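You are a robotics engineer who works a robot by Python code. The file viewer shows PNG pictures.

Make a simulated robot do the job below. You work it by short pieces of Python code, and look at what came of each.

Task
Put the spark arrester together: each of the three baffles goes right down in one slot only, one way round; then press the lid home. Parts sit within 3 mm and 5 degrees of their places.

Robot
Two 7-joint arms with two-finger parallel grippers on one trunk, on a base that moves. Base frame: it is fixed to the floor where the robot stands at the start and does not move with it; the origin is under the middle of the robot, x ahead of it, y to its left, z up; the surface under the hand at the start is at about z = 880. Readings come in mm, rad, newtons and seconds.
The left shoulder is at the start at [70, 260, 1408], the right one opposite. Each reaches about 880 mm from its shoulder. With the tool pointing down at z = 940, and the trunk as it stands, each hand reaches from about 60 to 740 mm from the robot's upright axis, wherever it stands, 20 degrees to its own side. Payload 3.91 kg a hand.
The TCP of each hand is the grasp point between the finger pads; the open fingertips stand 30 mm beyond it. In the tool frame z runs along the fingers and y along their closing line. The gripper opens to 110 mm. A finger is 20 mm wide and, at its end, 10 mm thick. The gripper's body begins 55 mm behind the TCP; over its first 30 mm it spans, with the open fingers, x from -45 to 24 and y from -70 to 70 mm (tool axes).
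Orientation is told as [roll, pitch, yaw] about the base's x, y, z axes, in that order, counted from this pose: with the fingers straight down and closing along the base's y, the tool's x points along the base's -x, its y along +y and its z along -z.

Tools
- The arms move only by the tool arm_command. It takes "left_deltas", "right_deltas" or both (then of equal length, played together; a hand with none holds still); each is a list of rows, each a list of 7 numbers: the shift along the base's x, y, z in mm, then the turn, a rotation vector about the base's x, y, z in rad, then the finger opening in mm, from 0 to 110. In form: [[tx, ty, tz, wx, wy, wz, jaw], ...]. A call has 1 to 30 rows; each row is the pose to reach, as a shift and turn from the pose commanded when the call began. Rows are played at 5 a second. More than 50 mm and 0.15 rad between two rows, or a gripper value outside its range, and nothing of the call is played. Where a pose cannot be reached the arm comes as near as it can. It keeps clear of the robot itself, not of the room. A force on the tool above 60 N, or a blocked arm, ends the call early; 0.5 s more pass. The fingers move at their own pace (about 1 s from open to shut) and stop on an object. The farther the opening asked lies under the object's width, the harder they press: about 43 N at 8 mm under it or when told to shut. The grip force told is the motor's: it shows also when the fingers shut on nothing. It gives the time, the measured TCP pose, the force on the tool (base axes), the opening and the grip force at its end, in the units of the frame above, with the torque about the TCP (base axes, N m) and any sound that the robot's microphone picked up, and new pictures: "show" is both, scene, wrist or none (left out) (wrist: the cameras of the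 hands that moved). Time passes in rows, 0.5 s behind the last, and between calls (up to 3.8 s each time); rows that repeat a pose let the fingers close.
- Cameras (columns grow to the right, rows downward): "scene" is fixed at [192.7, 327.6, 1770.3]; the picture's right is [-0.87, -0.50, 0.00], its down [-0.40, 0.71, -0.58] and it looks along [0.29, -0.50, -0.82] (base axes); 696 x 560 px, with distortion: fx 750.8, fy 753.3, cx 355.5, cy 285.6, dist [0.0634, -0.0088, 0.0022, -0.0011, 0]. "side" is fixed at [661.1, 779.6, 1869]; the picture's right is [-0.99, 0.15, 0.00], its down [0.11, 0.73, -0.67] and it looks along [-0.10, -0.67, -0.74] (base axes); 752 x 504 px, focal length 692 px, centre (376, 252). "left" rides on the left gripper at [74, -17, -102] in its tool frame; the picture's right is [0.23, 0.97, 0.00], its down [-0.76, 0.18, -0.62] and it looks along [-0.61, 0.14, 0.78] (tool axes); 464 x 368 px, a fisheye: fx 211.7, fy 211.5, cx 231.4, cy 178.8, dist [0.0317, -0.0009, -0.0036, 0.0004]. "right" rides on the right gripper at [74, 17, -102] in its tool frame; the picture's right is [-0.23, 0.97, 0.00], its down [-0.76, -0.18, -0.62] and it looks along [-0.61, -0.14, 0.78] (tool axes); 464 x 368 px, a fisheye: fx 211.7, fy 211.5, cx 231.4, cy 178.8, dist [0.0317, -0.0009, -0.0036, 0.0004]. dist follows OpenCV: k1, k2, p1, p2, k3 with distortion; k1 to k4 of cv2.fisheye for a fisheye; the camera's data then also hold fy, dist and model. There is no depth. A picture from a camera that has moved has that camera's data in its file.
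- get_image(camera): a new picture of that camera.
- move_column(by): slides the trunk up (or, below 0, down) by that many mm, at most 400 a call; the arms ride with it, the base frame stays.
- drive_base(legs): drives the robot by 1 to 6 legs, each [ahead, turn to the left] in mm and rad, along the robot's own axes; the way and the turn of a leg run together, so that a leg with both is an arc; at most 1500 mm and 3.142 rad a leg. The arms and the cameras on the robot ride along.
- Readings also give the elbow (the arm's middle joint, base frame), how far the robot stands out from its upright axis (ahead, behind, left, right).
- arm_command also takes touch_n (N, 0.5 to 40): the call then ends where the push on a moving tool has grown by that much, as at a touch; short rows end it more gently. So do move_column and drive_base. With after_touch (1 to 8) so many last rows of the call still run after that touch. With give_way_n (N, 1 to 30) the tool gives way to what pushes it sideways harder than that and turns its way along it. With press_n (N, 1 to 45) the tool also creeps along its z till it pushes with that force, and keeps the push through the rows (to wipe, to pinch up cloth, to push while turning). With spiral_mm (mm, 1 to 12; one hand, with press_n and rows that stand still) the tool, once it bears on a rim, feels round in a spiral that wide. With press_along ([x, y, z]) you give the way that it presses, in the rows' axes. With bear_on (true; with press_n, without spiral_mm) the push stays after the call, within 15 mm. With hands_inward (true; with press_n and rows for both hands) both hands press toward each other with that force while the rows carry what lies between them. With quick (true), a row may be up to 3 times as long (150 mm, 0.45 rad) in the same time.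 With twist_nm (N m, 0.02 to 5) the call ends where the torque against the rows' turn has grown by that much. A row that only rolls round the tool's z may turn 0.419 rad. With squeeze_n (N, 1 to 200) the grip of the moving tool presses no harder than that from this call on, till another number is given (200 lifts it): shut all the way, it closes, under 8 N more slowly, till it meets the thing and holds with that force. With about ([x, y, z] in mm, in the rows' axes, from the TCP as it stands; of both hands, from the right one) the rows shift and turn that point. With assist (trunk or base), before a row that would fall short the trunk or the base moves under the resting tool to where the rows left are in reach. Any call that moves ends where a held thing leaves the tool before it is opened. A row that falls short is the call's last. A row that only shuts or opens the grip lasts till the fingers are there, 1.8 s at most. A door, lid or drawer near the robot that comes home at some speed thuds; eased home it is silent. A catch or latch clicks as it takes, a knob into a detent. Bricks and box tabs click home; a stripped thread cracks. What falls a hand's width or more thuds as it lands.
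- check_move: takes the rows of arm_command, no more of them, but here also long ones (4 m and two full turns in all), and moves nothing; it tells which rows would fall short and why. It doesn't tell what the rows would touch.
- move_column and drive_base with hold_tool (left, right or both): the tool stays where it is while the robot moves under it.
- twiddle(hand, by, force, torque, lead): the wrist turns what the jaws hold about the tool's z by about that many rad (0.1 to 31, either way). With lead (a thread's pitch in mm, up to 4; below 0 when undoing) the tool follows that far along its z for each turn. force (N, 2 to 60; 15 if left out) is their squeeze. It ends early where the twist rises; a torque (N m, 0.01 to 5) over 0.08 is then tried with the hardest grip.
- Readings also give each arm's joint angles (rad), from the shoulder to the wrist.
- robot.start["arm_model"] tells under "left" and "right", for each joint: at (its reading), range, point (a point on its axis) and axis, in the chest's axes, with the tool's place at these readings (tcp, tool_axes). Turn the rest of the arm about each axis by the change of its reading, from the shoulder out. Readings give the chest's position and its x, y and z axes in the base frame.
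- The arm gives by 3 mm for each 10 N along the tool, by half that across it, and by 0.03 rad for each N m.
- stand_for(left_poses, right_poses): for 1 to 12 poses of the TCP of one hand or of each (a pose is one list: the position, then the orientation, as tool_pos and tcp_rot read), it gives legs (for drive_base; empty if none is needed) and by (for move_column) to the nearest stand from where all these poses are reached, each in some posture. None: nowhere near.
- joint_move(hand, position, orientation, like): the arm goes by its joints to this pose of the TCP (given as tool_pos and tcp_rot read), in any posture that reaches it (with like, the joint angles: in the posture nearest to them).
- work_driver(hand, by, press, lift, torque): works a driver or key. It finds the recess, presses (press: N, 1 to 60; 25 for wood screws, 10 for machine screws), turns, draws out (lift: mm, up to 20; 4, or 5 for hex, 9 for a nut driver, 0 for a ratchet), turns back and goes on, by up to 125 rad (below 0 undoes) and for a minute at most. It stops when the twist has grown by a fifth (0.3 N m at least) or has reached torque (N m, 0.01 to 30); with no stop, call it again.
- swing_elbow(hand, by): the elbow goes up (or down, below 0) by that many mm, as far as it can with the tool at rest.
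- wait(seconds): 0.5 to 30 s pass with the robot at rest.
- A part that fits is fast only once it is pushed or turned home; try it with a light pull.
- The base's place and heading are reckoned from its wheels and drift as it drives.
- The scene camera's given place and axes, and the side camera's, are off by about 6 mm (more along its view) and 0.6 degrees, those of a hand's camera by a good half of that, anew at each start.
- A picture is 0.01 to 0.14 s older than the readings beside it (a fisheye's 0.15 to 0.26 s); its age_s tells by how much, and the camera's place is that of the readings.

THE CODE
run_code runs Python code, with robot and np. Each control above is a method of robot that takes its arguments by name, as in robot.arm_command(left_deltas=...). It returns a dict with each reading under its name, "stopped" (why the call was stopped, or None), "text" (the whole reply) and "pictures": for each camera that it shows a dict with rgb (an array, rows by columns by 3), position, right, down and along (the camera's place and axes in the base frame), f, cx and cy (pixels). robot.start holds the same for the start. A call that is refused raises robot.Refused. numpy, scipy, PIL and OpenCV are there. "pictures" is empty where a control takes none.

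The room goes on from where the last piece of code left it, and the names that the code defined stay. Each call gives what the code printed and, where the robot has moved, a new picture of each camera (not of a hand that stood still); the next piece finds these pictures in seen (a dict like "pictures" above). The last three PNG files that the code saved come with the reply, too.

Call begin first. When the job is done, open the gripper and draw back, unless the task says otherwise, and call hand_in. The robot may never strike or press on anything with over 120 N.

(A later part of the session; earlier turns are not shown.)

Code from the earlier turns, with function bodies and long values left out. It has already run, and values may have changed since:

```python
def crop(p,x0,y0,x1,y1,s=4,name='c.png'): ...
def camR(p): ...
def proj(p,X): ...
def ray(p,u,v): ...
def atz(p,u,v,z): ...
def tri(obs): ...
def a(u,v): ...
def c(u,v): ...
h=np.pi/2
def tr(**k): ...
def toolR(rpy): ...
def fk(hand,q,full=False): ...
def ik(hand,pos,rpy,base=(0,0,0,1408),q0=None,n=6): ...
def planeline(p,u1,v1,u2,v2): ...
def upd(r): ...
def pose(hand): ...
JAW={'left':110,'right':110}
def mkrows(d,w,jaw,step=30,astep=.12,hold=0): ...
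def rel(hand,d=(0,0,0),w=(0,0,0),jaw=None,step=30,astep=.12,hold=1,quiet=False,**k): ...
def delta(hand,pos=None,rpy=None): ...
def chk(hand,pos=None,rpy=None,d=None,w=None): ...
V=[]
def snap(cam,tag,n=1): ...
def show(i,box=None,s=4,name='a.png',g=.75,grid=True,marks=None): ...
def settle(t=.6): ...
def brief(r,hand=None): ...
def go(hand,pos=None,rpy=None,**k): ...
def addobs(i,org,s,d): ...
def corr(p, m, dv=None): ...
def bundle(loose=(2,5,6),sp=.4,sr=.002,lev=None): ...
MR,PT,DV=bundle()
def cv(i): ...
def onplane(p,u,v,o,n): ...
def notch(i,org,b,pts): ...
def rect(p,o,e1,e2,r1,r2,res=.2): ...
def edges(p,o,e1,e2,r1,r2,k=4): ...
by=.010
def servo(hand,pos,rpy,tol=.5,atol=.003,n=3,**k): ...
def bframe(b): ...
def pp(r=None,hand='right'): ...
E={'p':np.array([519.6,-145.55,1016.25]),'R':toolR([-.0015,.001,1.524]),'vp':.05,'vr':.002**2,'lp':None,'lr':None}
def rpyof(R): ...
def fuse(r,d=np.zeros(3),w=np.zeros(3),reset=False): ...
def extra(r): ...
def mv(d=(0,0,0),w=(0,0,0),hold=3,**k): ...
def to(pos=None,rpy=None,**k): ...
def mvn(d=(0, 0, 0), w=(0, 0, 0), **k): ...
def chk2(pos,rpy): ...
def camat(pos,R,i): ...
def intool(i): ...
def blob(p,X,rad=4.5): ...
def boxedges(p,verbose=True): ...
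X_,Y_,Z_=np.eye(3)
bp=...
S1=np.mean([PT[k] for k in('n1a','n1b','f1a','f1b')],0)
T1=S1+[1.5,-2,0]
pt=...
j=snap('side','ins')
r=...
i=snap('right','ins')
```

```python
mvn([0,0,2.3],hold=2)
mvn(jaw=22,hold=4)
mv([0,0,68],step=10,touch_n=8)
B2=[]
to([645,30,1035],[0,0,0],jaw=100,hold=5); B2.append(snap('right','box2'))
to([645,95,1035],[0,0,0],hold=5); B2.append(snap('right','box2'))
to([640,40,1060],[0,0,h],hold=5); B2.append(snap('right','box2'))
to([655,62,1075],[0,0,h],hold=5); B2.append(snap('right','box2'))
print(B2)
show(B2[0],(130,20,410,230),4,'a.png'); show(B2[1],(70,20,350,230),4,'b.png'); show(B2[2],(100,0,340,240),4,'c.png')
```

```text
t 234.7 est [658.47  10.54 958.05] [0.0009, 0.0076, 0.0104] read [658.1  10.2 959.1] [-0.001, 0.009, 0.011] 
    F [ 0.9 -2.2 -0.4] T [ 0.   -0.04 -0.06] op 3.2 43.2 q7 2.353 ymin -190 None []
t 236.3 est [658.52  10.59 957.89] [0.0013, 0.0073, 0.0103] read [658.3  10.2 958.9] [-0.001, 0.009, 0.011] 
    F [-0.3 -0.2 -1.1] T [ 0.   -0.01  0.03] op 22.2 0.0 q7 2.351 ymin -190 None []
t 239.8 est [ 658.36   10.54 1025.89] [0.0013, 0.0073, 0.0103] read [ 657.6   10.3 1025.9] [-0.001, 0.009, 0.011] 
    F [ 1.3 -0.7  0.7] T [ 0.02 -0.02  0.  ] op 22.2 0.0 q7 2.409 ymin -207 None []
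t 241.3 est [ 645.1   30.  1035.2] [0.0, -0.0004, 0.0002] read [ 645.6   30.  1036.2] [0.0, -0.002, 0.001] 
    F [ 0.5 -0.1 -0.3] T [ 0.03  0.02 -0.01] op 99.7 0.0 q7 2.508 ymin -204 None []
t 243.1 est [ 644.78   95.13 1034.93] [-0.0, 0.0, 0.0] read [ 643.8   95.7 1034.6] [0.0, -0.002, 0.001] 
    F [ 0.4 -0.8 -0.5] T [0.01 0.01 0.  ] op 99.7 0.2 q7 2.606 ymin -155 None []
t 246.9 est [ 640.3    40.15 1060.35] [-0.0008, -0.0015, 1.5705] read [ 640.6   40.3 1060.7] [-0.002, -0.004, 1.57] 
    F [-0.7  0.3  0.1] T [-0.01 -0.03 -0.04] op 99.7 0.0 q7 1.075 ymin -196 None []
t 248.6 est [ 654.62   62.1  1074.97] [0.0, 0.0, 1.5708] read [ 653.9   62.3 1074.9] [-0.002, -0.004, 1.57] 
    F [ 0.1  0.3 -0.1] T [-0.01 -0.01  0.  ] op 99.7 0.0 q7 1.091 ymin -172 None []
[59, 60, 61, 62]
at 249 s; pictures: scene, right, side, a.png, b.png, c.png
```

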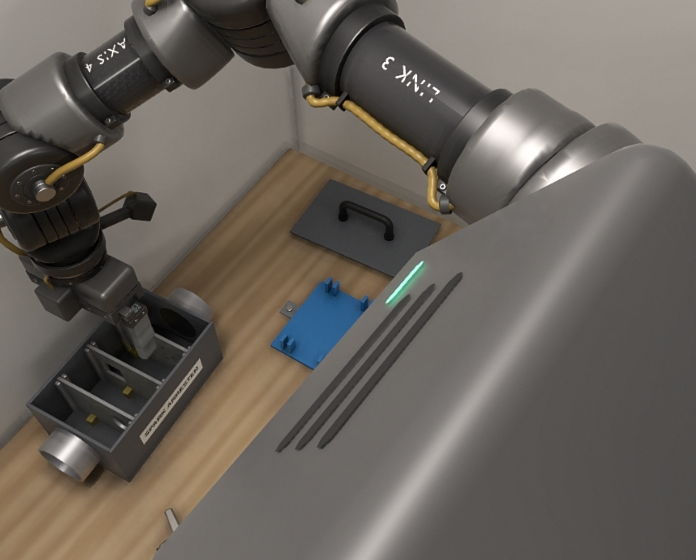

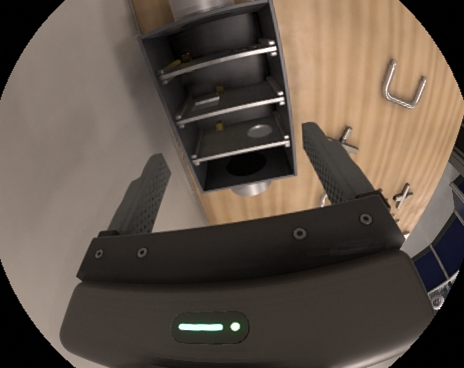

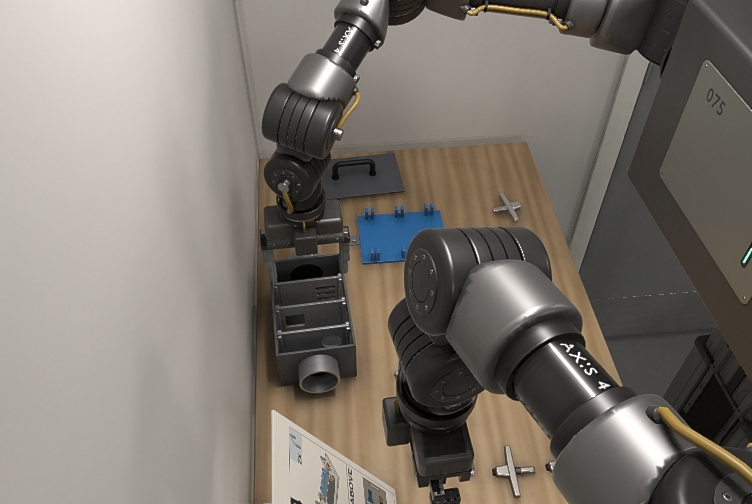

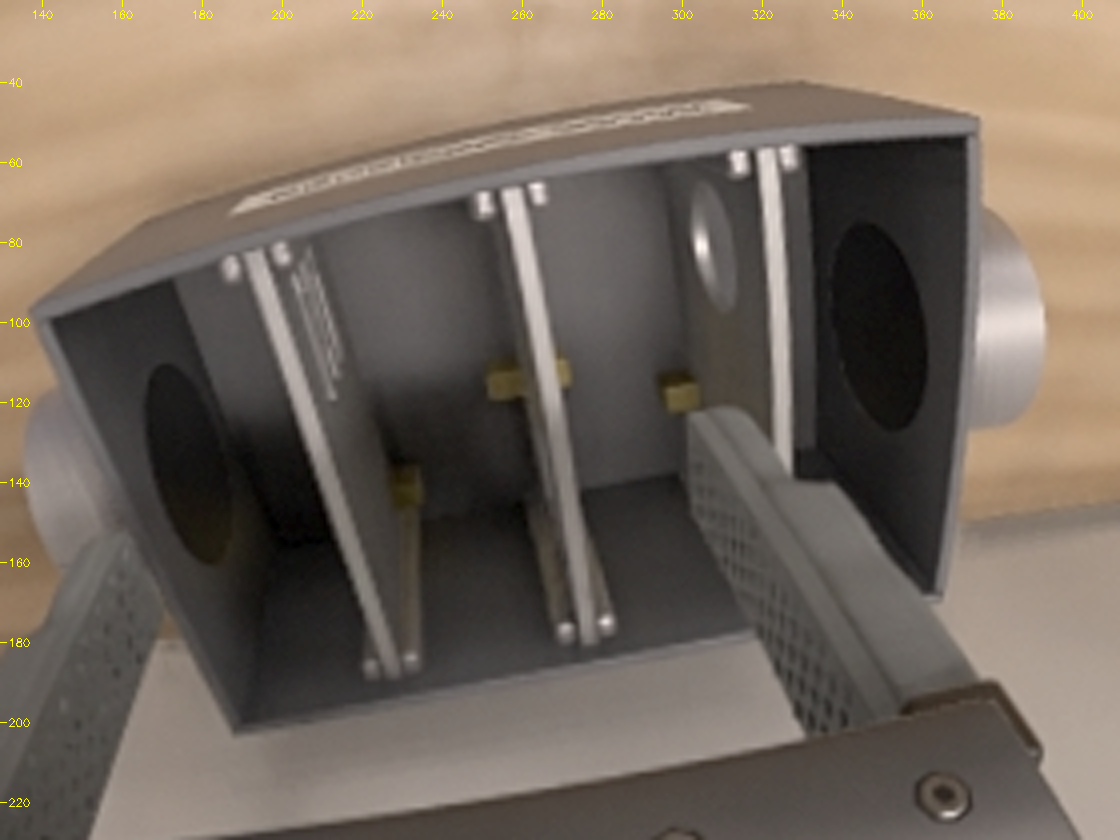

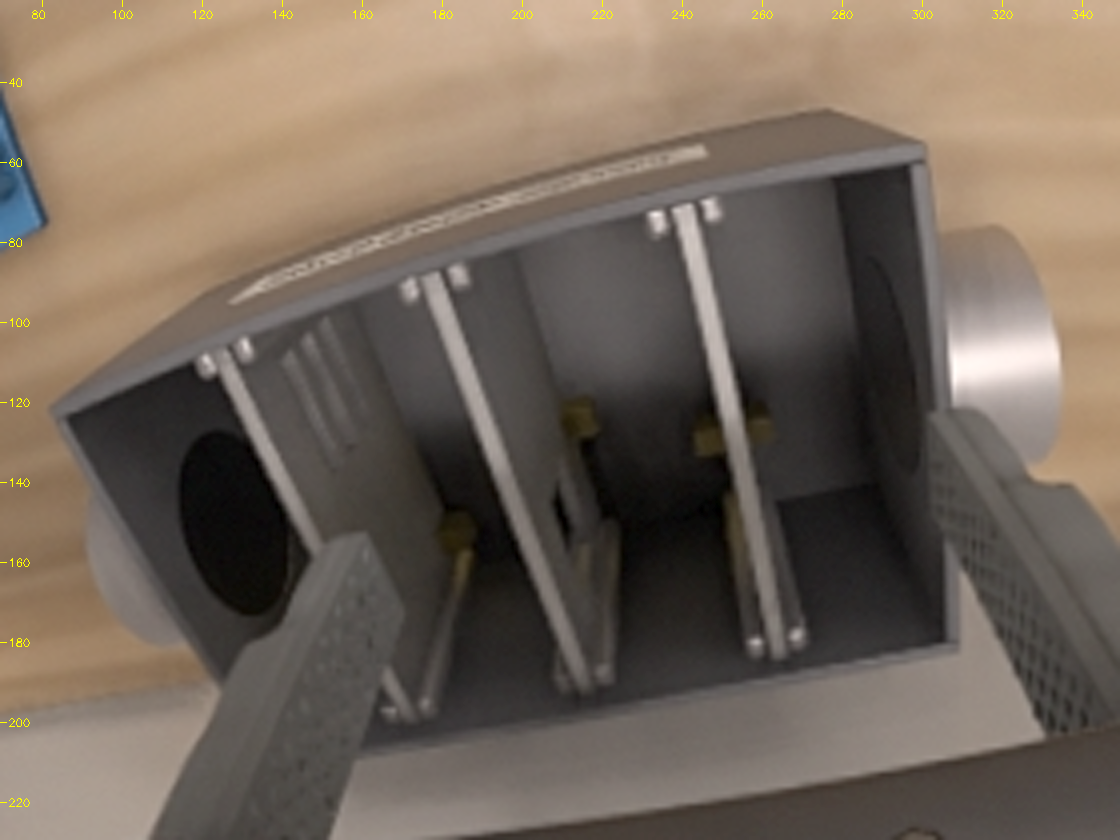

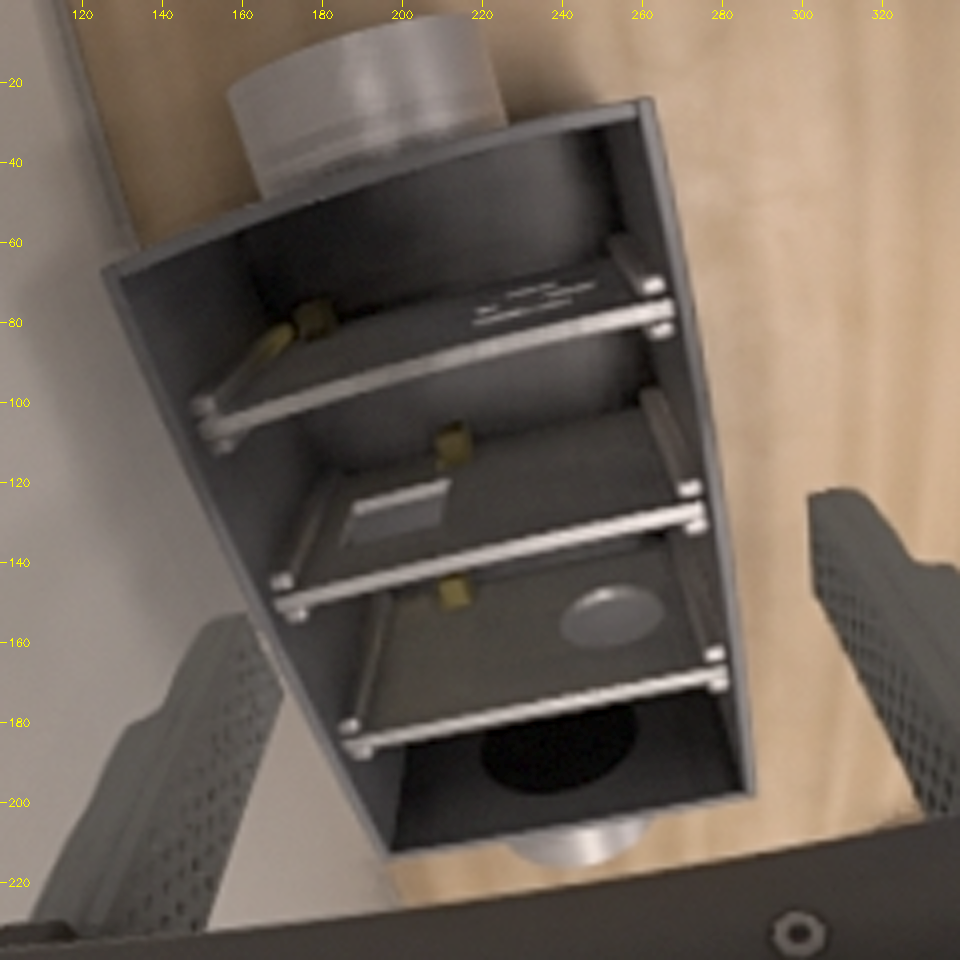

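```python
def fitbox(views,est=None,x0=(656.7,62.3,976.7,.01)):
    x=np.array(x0,float)
    segs=[(0,-59.25,(-88,-64)),(0,-59.25,(-40,-14)),(0,-59.25,(14,40)),(0,-59.25,(64,88)),(0,59.25,(-88,-64)),(0,59.25,(-40,-14)),(0,59.25,(14,40)),(0,59.25,(64,88)),
          (1,-95.8,(-52,-20)),(1,-95.8,(20,52)),(1,95.8,(-52,-20)),(1,95.8,(20,52))]
    for it in range(3):
        ex=np.array([np.cos(x[3]),np.sin(x[3]),0]); ey=np.array([-ex[1],ex[0],0]); rows=[];rhs=[]
        for p in views:
            for ax,off,rg in segs:
                n,e=(ex,ey) if ax==0 else (ey,ex); o=x[:3]+off*n; mid=o+np.mean(rg)*e
                uv=proj(p,mid)[0]
                if uv[1]<6 or uv[1]>205: continue
                ed=edges(p,o,n,e,(-1.8,1.8) if it else (-2.3,2.3),rg,1)
                if not ed or ed[0][1]<14: continue
                d=mid-p['position']; s_=np.mean(rg)
                rows.append([n[0],n[1],-(d@n)/d[2],-s_ if ax==0 else s_]); rhs.append(ed[0][0])
        A=np.array(rows); b_=np.array(rhs); w=np.ones(len(b_))
        for _ in range(6):
            dx=np.linalg.lstsq(A*w[:,None],b_*w,rcond=None)[0]; res=b_-A@dx; w=1/np.sqrt(1+(res/.5)**2)
        x=x+dx
    return x,len(b_),np.round(np.std(res),2)
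for i in B2: print(i,[np.round(a_,4).tolist() for a_ in fitbox([cv(i)])])
bx2,_,_=fitbox([cv(i) for i in B2]); print(np.round(bx2,4).tolist())
for i in (10,11,12,13,14): print(i,[np.round(a_,4).tolist() for a_ in fitbox([corr(V[i],MR)],x0=(656.7,64.3,976.7,.01))])
for nm,sy in (('N',-52.2),('F',0),('M',52.3)):
    for rg in ((-48,-25),(25,48)):
        A=[];b_=[]
        for i in B2:
            p=cv(i); x,_,_=fitbox([p]); ex=np.array([np.cos(x[3]),np.sin(x[3]),0]); ey=np.array([-ex[1],ex[0],0]); o=x[:3]+sy*ey+[0,0,-6]
            ed=edges(p,o,ey,ex,(-5,5),rg,2)
            if len(ed)==2 and 3<ed[1][0]-ed[0][0]<4.9:
                d=o+np.mean(rg)*ex-p['position']; A.append([1,-(d@ey)/d[2]]); b_.append((ed[0][0]+ed[1][0])/2)
        s=np.linalg.lstsq(np.array(A),np.array(b_),rcond=None)[0]; print(nm,rg,len(A),'off slot centre %.1f'%s[0],'top below rim %.1f'%(6-s[1]))
```

```text
59 [[657.4537, 63.8479, 975.9481, 0.0106], 10, 0.18]
60 [[657.303, 61.9985, 975.1447, 0.0114], 9, 0.16]
61 [[657.6051, 62.4417, 975.4805, 0.0099], 11, 0.13]
62 [[655.6686, 60.9977, 976.1756, 0.0098], 12, 0.13]
[657.3997, 62.0482, 975.4637, 0.0105]
10 [[657.5375, 65.2297, 975.9663, 0.0094], 7, 0.15]
11 [[656.3142, 63.7647, 975.8755, 0.0082], 9, 0.05]
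12 [[656.6704, 64.8132, 975.9911, 0.0129], 10, 0.1]
13 [[656.172, 63.3864, 977.4268, 0.0111], 9, 0.23]
14 [[657.4525, 65.0143, 977.0093, 0.0133], 8, 0.15]
N (-48, -25) 4 off slot centre 0.2 top below rim 6.8
N (25, 48) 4 off slot centre 0.2 top below rim 6.4
F (-48, -25) 4 off slot centre 0.2 top below rim 6.8
F (25, 48) 4 off slot centre 0.0 top below rim 6.2
M (-48, -25) 4 off slot centre 0.1 top below rim 6.6
M (25, 48) 4 off slot centre -0.6 top below rim 6.0
at 249 s; pictures: none, as the robot has not moved
```

```python
to([580,-120,1060],[0,0,h],jaw=70,hold=0)
L=[]
r=to([545,-270,1030],[0,0,h],hold=5); L.append(snap('right','lid')); print(r['right_elbow'])
r=to([520,-290,1020],[0,0,0],hold=5); L.append(snap('right','lid')); print(r['right_elbow'])
r=to([480,-310,1020],[0,0,0],hold=5); L.append(snap('right','lid')); print(r['right_elbow'])
print(L)
show(L[0],(80,0,400,240),3,'a.png'); show(L[1],(100,0,360,240),4,'b.png'); show(L[2],(100,20,360,240),4,'c.png')
```

```text
t 250.5 est [ 580.17 -120.3  1060.09] [0.0016, 0.0006, 1.5702] read [ 580.4 -120.7 1060.2] [0.005, 0.002, 1.569] 
    F [ 0.6  0.7 -0.5] T [ 0.02  0.02 -0.03] op 69.7 0.2 q7 0.817 ymin -323 None []
t 252.9 est [ 544.43 -269.47 1029.55] [0.0005, 0.0013, 1.57] read [ 543.6 -268.7 1028.9] [0.002, 0.005, 1.568] 
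    F [0.1 0.2 0.3] T [0.01 0.01 0.  ] op 69.7 0.0 q7 0.38 ymin -371 None []
[338.5, -298.5, 1407.9]
t 256.8 est [ 520.37 -290.21 1020.  ] [-0.0008, 0.0004, 0.0004] read [ 520.7 -290.4 1020. ] [-0.002, 0.001, 0.001] 
    F [-0.1  0.7 -0.3] T [0.01 0.   0.  ] op 69.7 0.0 q7 1.827 ymin -380 None []
[309.8, -314.8, 1385.0]
t 259.0 est [ 479.82 -309.68 1019.6 ] [-0.0006, -0.0, 0.0009] read [ 479.5 -309.1 1018.9] [-0.002, 0.0, 0.003] 
    F [-0.1  0.1 -0.5] T [0.   0.03 0.  ] op 69.7 0.0 q7 1.798 ymin -393 None []
[270.4, -328.9, 1390.8]
[63, 64, 65]
at 259 s; pictures: scene, right, side, a.png, b.png, c.png
```

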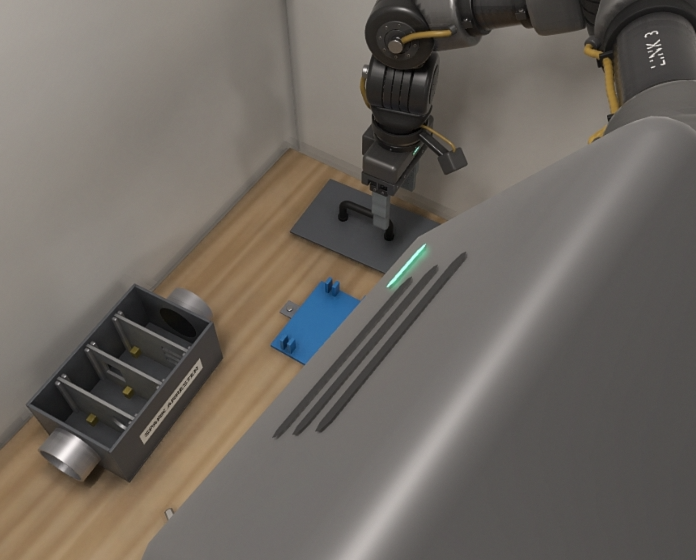

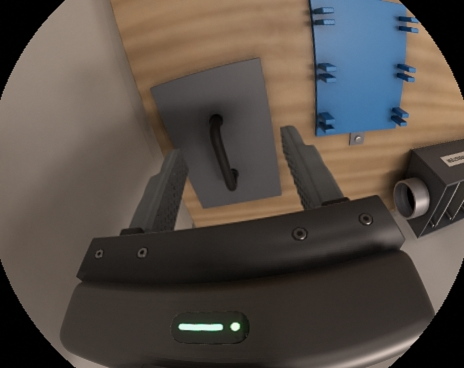

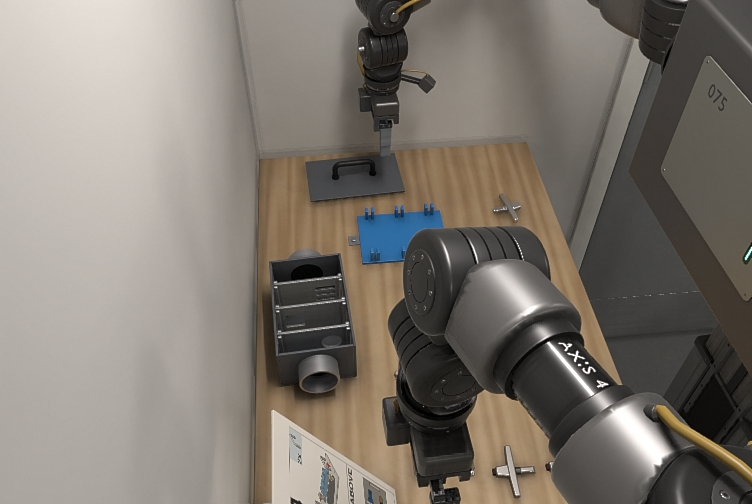

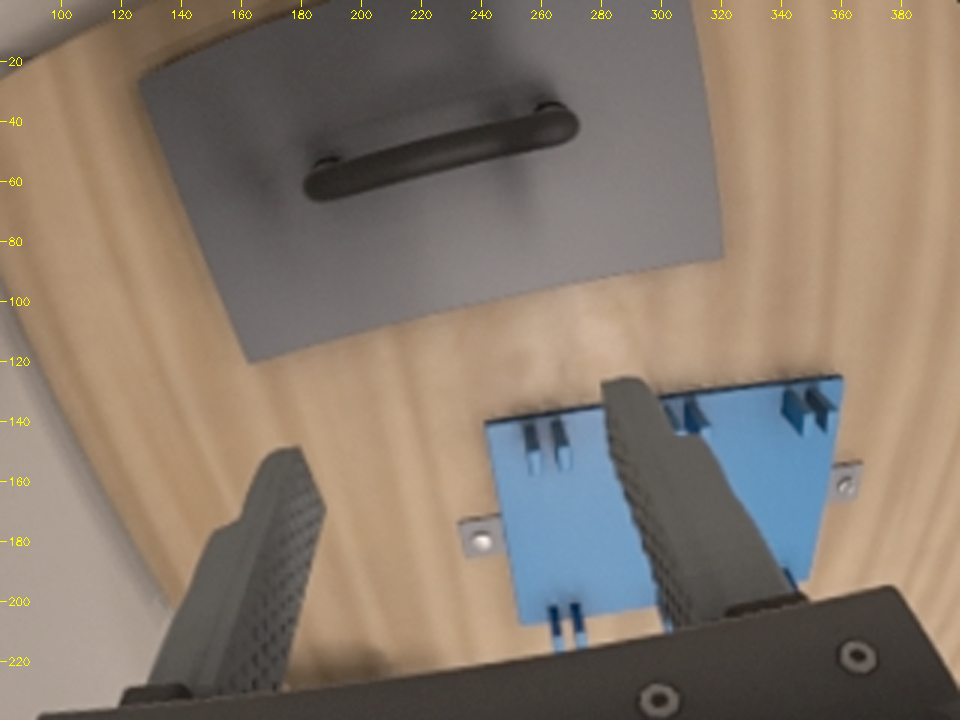

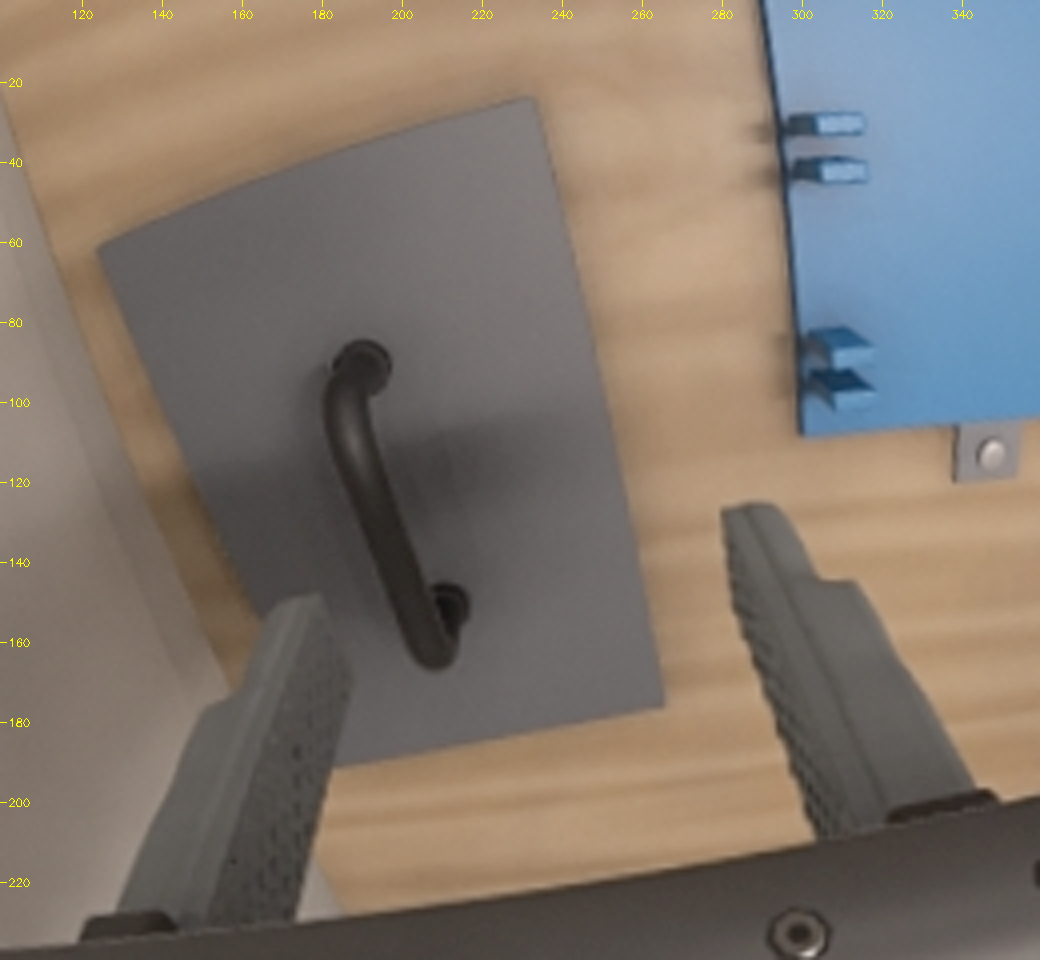

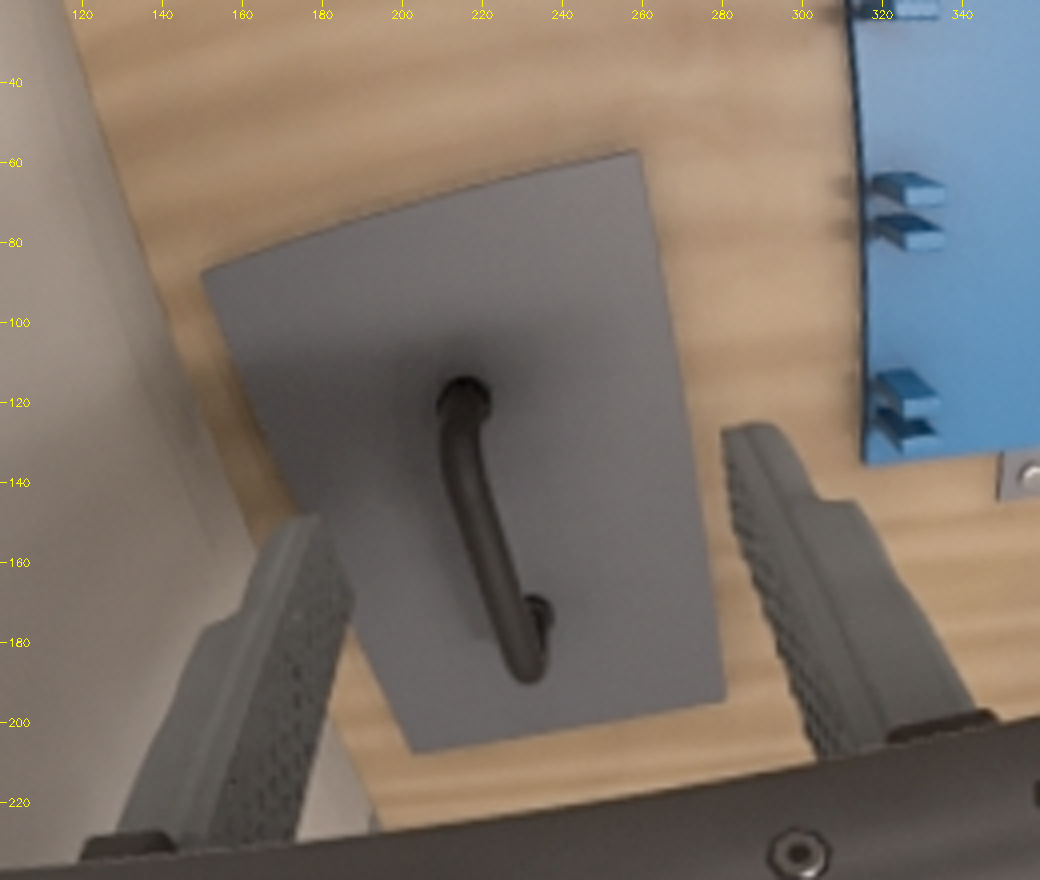

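```python
def o_(i,org,s,u,v): return (cv(i),org[0]+(u+.5)/s-.5,org[1]+(v+.5)/s-.5)
la=lambda u,v:o_(L[0],(80,0),3,u,v); lb=lambda u,v:o_(L[1],(100,0),4,u,v); lc=lambda u,v:o_(L[2],(100,20),4,u,v)
LP={}
for k,ob in dict(fp=[la(249,364),lb(665,707),lc(725,700)],np=[la(723,256),lb(535,97),lc(639,150)],fm=[la(139,80),lc(414,754)],nm=[lb(97,250),lc(201,273)],footn=[la(550,119),lb(362,367),lc(464,401)],footf=[la(328,173),lb(446,607),lc(534,615)]).items():
    X,e=tri(ob); LP[k]=X; print(k,X,e)
zl=np.mean([LP[k][2] for k in('fp','np','fm')])
# handle bar: centre line in two views
def pl(p1,p2):
    n=np.cross(ray(*p1),ray(*p2)); return n/np.linalg.norm(n),np.array(p1[0]['position'])
for n1,o1,n2,o2 in [pl(la(370,169),la(500,137))+pl(lb(370,510),lb(412,620)), pl(la(370,169),la(500,137))+pl(lc(473,510),lc(513,635))]:
    print('bar',np.linalg.solve([n1[1:],n2[1:]],[n1@o1-n1[0]*535,n2@o2-n2[0]*535]))
print(atz(*la(435,133),928),atz(*la(443,169),928),atz(*la(302,185),928),atz(*la(580,124),928))
def fitlid(views,x0,hl=99.2,hw=62.5,verbose=False):
    x=np.array(list(x0)+[hl,hw],float)
    segs=[(0,s,rg) for s in(-1,1) for rg in((-52,-20),(20,52))]+[(1,s,rg) for s in(-1,1) for rg in((-90,-55),(-40,-10),(10,40),(55,90))]
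    for it in range(3):
        ex=np.array([np.cos(x[3]),np.sin(x[3]),0]); ey=np.array([-ex[1],ex[0],0]); rows=[];rhs=[]
        for p in views:
            for ax,s,rg in segs:
                n,e=(ex,ey) if ax==0 else (ey,ex); o=x[:3]+s*x[4+ax]*n; mid=o+np.mean(rg)*e
                uv=proj(p,[o+rg[0]*e,o+rg[1]*e])
                if uv[:,1].min()<4 or uv[:,1].max()>212: continue
                ed=edges(p,o,n,e,(-2,2) if it else (-3.5,3.5),rg,1)
                if not ed or ed[0][1]<18: continue
                d=mid-p['position']; s_=np.mean(rg)
                rows.append([n[0],n[1],-(d@n)/d[2],-s_ if ax==0 else s_,s*(ax==0),s*(ax==1)]); rhs.append(ed[0][0])
        A=np.array(rows,float); b_=np.array(rhs); w=np.ones(len(b_))
        for _ in range(6):
            dx=np.linalg.lstsq(np.vstack([A*w[:,None],[[0,0,0,0,.3,0],[0,0,0,0,0,.3]]]),np.r_[b_*w,.3*(hl-x[4]),.3*(hw-x[5])],rcond=None)[0]; res=b_-A@dx; w=1/np.sqrt(1+(res/.5)**2)
        x=x+dx
    return np.round(x,4).tolist(),len(b_),np.round(np.std(res),2)
c0=(LP['fm']+LP['np'])/2; e_=LP['fp']-LP['np']; y0=np.arctan2(e_[1],e_[0]); print(c0,y0)
print(fitlid([cv(i) for i in L],(c0[0],c0[1],zl,y0)))
for i in L: print(fitlid([cv(i)],(c0[0],c0[1],zl,y0)))
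```

```text
fp [ 634.64 -266.68  889.17] [array([ 0.2, -0.2]), array([0.2, 0.5]), array([-0. , -0.3])]
np [ 435.06 -268.26  887.91] [array([-0.2,  0.4]), array([-0.4, -0.1]), array([-0.1, -0.1])]
fm [ 634.41 -391.47  891.3 ] [array([-0. ,  0.3]), array([-0.2, -0. ])]
nm [ 437.36 -395.81  884.39] [array([-0.2,  0.2]), array([ 0.2, -0.2])]
footn [ 495.23 -331.5   889.71] [array([-0. ,  0.5]), array([-0.4,  0.5]), array([-0.1, -0.5])]
footf [ 578.11 -330.41  888.18] [array([0.1, 1.1]), array([0.1, 0.6]), array([-0.9, -0.6])]
bar [-331.16  927.23]
bar [-331.08  926.  ]
[ 534.77 -336.93  928.  ] [ 535.15 -325.33  928.  ] [ 578.63 -332.45  928.  ] [ 491.4  -330.84  928.  ]
[ 534.73 -329.86  889.6 ] 0.007907525393635314
([535.0121, -330.6009, 888.724, 0.0099, 99.8974, 63.7649], 13, np.float64(0.39))
([536.3989, -329.6727, 890.2464, 0.0083, 99.2, 62.5], 3, np.float64(0.0))
([534.4274, -329.3596, 890.0359, 0.0098, 99.2, 62.5], 5, np.float64(0.15))
([533.4401, -329.7823, 894.4478, 0.0149, 99.2, 62.5], 5, np.float64(0.09))
at 259 s; pictures: none, as the robot has not moved
```

```python
r=to([535,-318,1000],[0,0,.009],jaw=40,hold=2); print(r['right_elbow'])
r=to([535,-330.6,975],[0,0,.009],hold=4,touch_n=8); print(r['right_elbow'])
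i=snap('right','lid'); L.append(i); print(fitlid([cv(i)],(535,-330.5,889.3,.009)))
r=to([535,-330.6,945],[0,0,.009],hold=4,step=8,touch_n=6); print(r['right_elbow'])
i=snap('right','lid'); L.append(i); print(fitlid([cv(i)],(535,-330.5,889.3,.009)))
```

```text
t 260.3 est [ 534.7  -318.12  999.91] [0.0, 0.0, 0.009] read [ 534.  -318.4  999.7] [-0.002, 0.001, 0.003] 
    F [0.4 0.8 0.5] T [ 0.05 -0.05  0.01] op 39.7 0.1 q7 1.707 ymin -373 None []
[324.5, -304.1, 1372.3]
t 262.3 est [ 535.1  -330.99  974.83] [-0.0002, -0.0002, 0.0092] read [ 535.4 -332.2  974.3] [-0.001, -0.001, 0.01] 
    F [-0.1  0.1  0.4] T [0.03 0.03 0.  ] op 39.7 0.1 q7 1.644 ymin -387 None []
[332.1, -299.4, 1359.6]
([534.468, -329.4923, 889.6141, 0.0093, 99.2, 62.5], 5, np.float64(0.07))
t 264.5 est [ 534.85 -330.73  945.19] [0.0, 0.0, 0.009] read [ 534.3 -331.2  945.9] [-0.001, -0.001, 0.01] 
    F [-0.7  0.  -0.4] T [ 0.01 -0.02  0.  ] op 39.7 0.1 q7 1.648 ymin -386 None []
[343.6, -289.3, 1342.6]
([536.1531, -328.979, 889.5485, 0.0068, 99.2, 62.5], 4, np.float64(0.09))
at 265 s; pictures: scene, right, side
```

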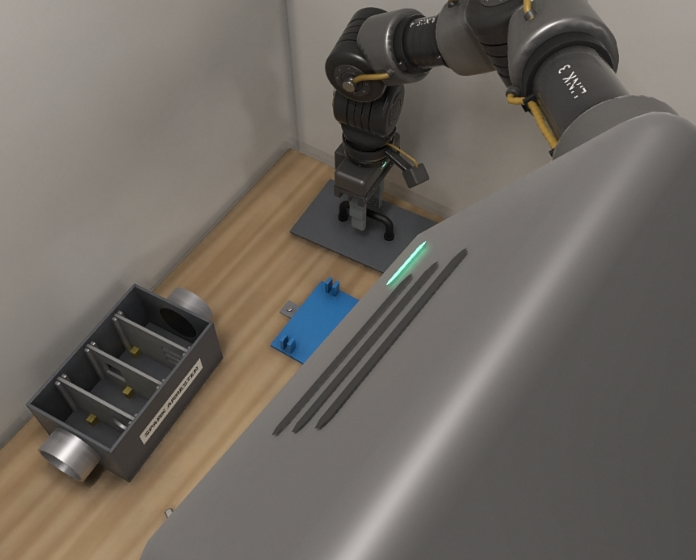

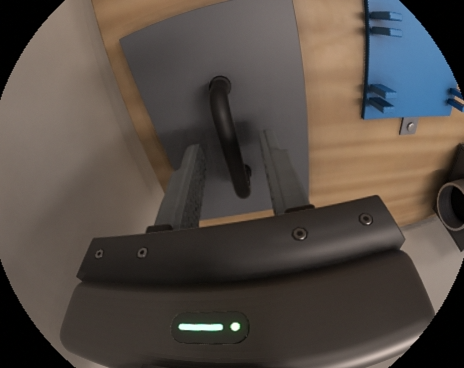

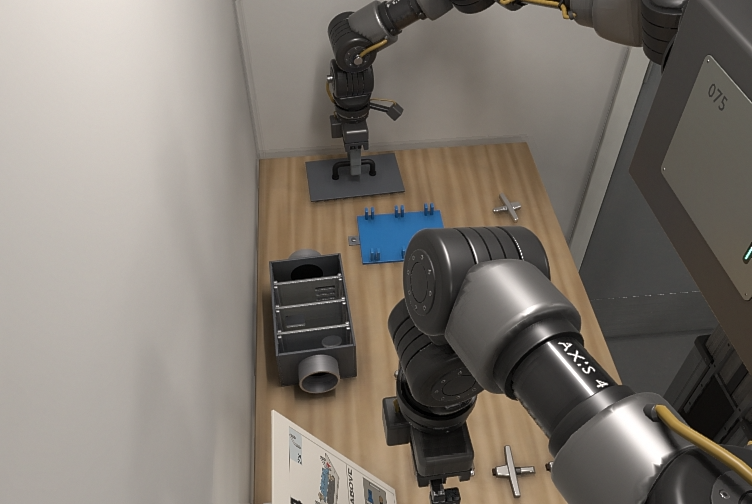

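```python
r=to([535.1,-329.6,925],[0,0,.009],hold=4,step=4,touch_n=5)
i=snap('right','lid'); print(fitlid([intool(i)],(0,0,35.7,0)))
if not r['stopped']:
    mv(jaw=20,hold=2)
    mvn(jaw=0,hold=6)
    pp(settle(.6))
    i=snap('right','lidgrip'); print(i,fitlid([intool(i)],(0,0,35.7,0)))
    show(i,(60,0,380,240),3,'a.png')
```

```text
t 266.7 est [ 535.06 -329.93  925.15] [0.0, 0.0, 0.009] read [ 534.9 -331.4  925.8] [-0.001, -0.001, 0.01] 
    F [ 0.  -0.8  0.7] T [-0.05  0.    0.03] op 39.7 0.0 q7 1.639 ymin -385 None []
([0.392, 0.5033, 35.4684, 0.0005, 99.2, 62.5], 4, np.float64(0.0))
t 267.9 est [ 535.05 -330.2   925.2 ] [0.0, 0.0, 0.009] read [ 535.  -331.6  925.5] [-0.001, -0.001, 0.01] 
    F [-0.4 -0.3 -1.4] T [0.03 0.01 0.01] op 19.7 0.1 q7 1.639 ymin -385 None []
t 269.7 est [ 535.02 -330.31  925.33] [0.0, 0.0, 0.009] read [ 534.8 -331.   926.1] [-0.001, -0.001, 0.01] 
    F [-0.1  0.5  1.3] T [-0.14 -0.08 -0.01] op 11.1 42.7 q7 1.641 ymin -385 None []
t 270.3 [ 534.8 -331.   926.1] [-0.001, 0.001, 0.01] F [-0.2 -0.5 -0.2] T [0.06 0.2  0.  ] op 11.1 chest [71.8, 285.0, 1420.0] None
69 ([0.2483, 0.4654, 35.5053, 0.0005, 99.2, 62.5], 4, np.float64(0.0))
at 270 s; pictures: scene, right, side, a.png
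```

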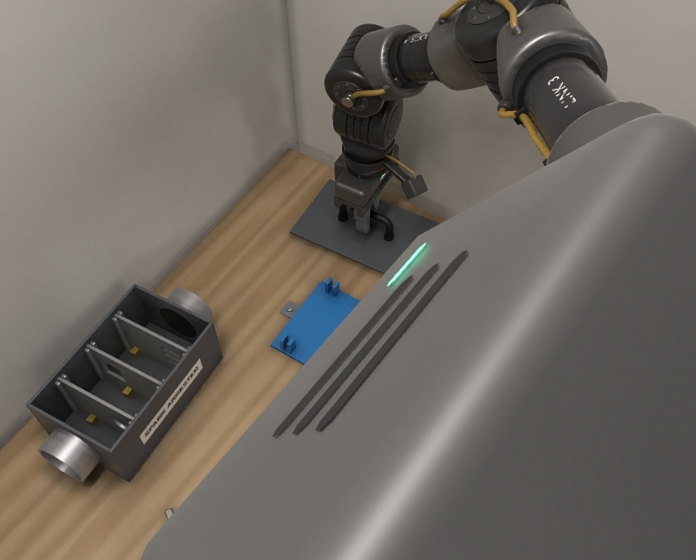

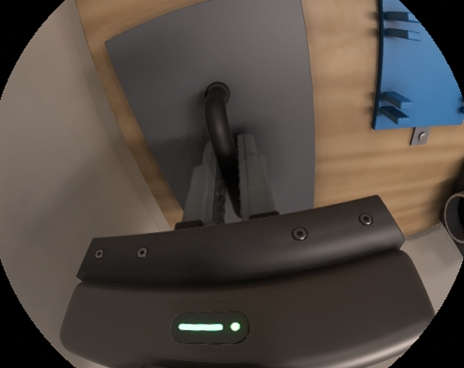

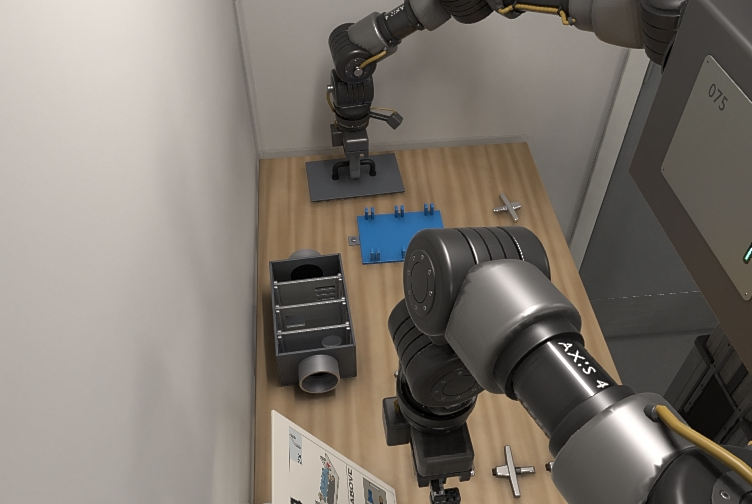

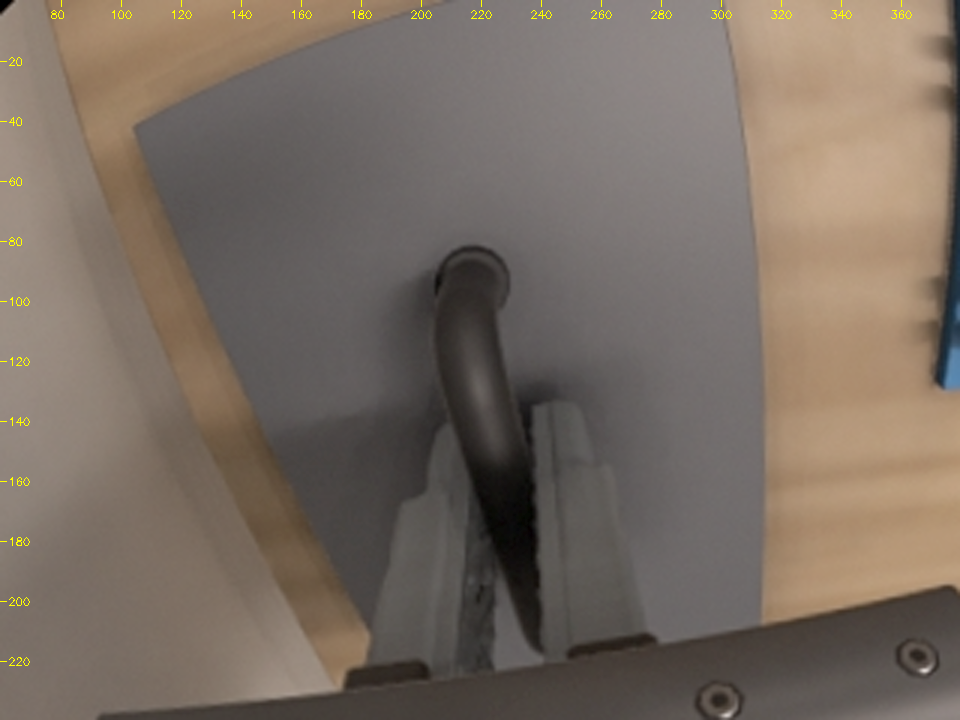

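```python
mvn([0,0,8],step=2)
mv([0,0,40],step=10)
to([535,-290,1030],step=15,hold=0)
to([530,-130,1050],step=20,hold=4)
i=snap('right','lidair'); print(i,fitlid([intool(i)],(0,0,35.7,0)))
j=snap('scene','lidair',2); show(j,(150,130,430,400),3,'a.png')
j=snap('side','lidair',2); show(j,(270,110,460,260),5,'b.png')
```

```text
t 271.8 est [ 535.26 -330.11  933.23] [-0.0002, 0.0002, 0.0092] read [ 536.5 -329.6  933.4] [-0.001, 0.001, 0.01] 
    F [ 0.2  0.  -2.9] T [ 0.02 -0.03  0.  ] op 11.1 43.0 q7 1.641 ymin -386 None []
t 273.5 est [ 535.21 -330.36  973.12] [0.0, 0.0, 0.009] read [ 536.  -331.2  972.7] [-0.001, 0.001, 0.01] 
    F [-0.4  0.4 -3.3] T [ 0.03 -0.02  0.01] op 11.1 43.4 q7 1.648 ymin -386 None []
t 275.0 est [ 535.13 -290.4  1029.81] [-0.0002, -0.0002, 0.0092] read [ 535.7 -292.1 1029. ] [-0.001, -0.001, 0.01] 
    F [ 0.5  0.9 -3.9] T [0.02 0.01 0.03] op 11.1 42.7 q7 1.803 ymin -375 None []
t 277.8 est [ 530.29 -129.27 1050.13] [-0.0004, 0.0, 0.0094] read [ 530.9 -127.7 1050.4] [-0.001, 0.001, 0.01] 
    F [-0.5  1.  -3.5] T [ 0.    0.   -0.03] op 11.1 42.9 q7 2.354 ymin -353 None []
70 ([0.0, 0.0114, 34.3265, 0.0014, 99.2, 62.5], 5, np.float64(0.1))
at 278 s; pictures: scene, right, side, a.png, b.png
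```

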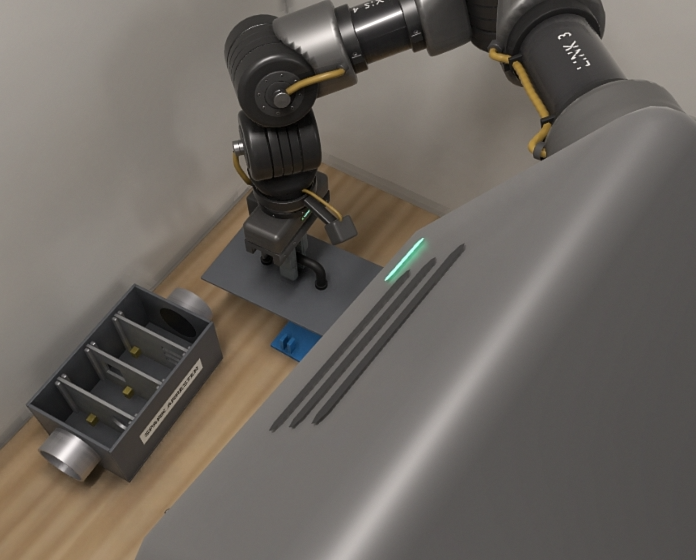

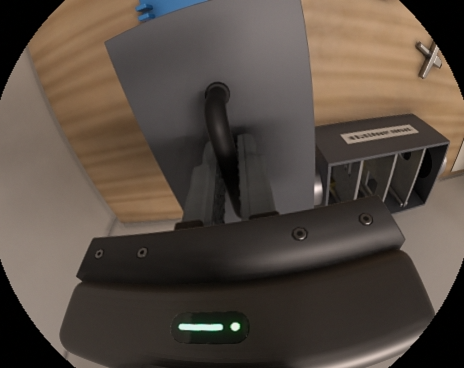

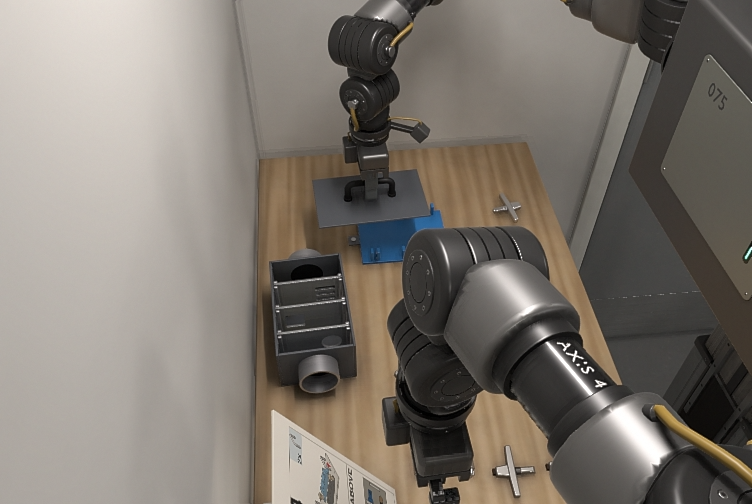

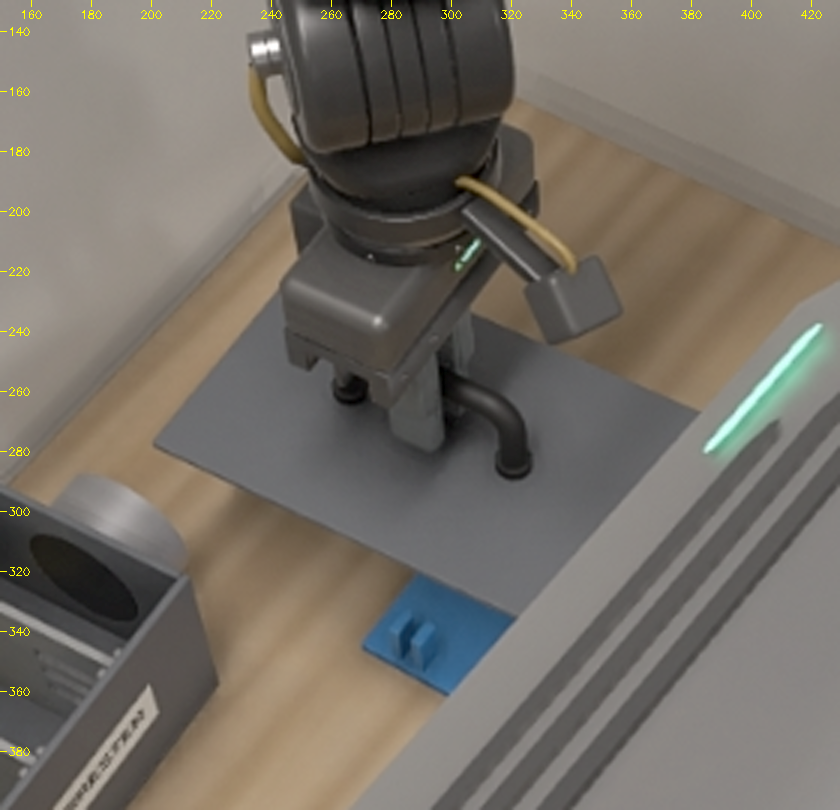

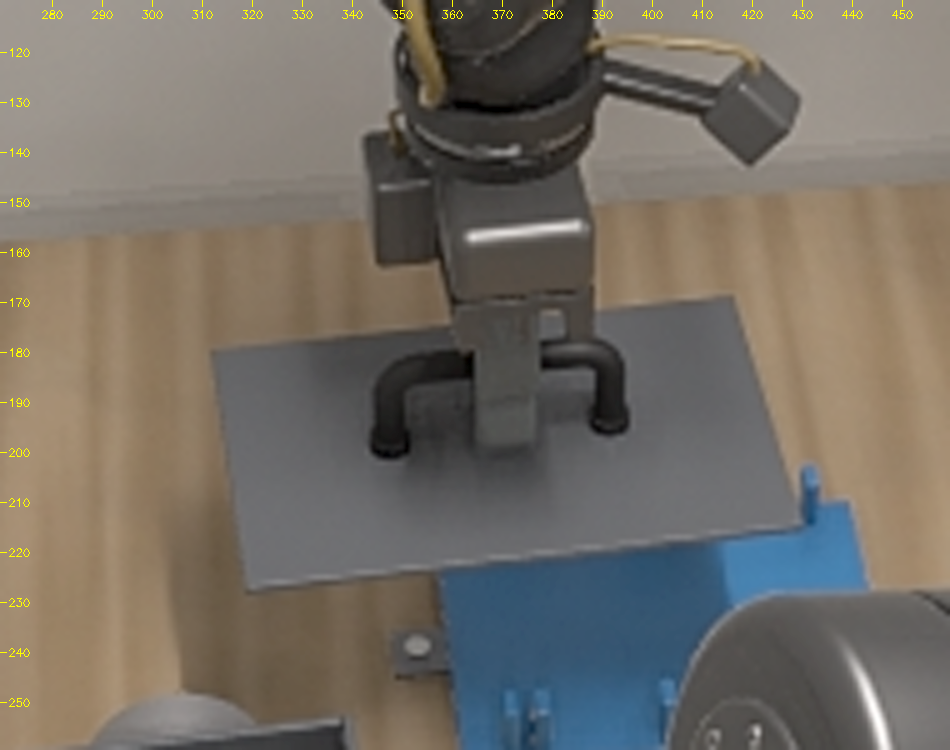

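```python
def chkL(pos,rpy):
    d,w=delta('left',pos,rpy); t=robot.check_move(left_deltas=mkrows(d,w,JAW['left']))['text']; print(t); return t.startswith('every row')
settle()
if chkL([500,400,1150],[0,-.4,-.6]):
    go('left',[500,400,1150],[0,-.4,-.6],hold=1)
    if chkL([490,260,1010],[0,-.96,-.87]):
        go('left',[490,260,1010],[0,-.96,-.87],step=20)
```

```text
every row is in reach
left pos [ 500.3  399.7 1151.1] rot [0.003, -0.401, -0.595] F [-0.5  0.  -0.1] T [ 0.01 -0.01  0.  ] op 109.9 0.0 
   q [ 1.72  0.4  -1.88  2.35 -1.19 -0.47  2.86] el [ 496.2  665.6 1466.1]
   t 280.2 stopped None chest [72.6, 283.3, 1425.7] ymin -353 []
every row is in reach
left pos [ 488.8  260.8 1009.3] rot [0.001, -0.957, -0.878] F [ 1.1 -0.4  0.1] T [0.03 0.01 0.  ] op 109.9 0.1 
   q [ 0.86  0.45 -1.84  2.    0.23 -0.85  0.98] el [ 402.1  682.7 1188.9]
   t 283.1 stopped None chest [72.8, 283.6, 1426.5] ymin -353 []
at 283 s; pictures: scene, left, side
```

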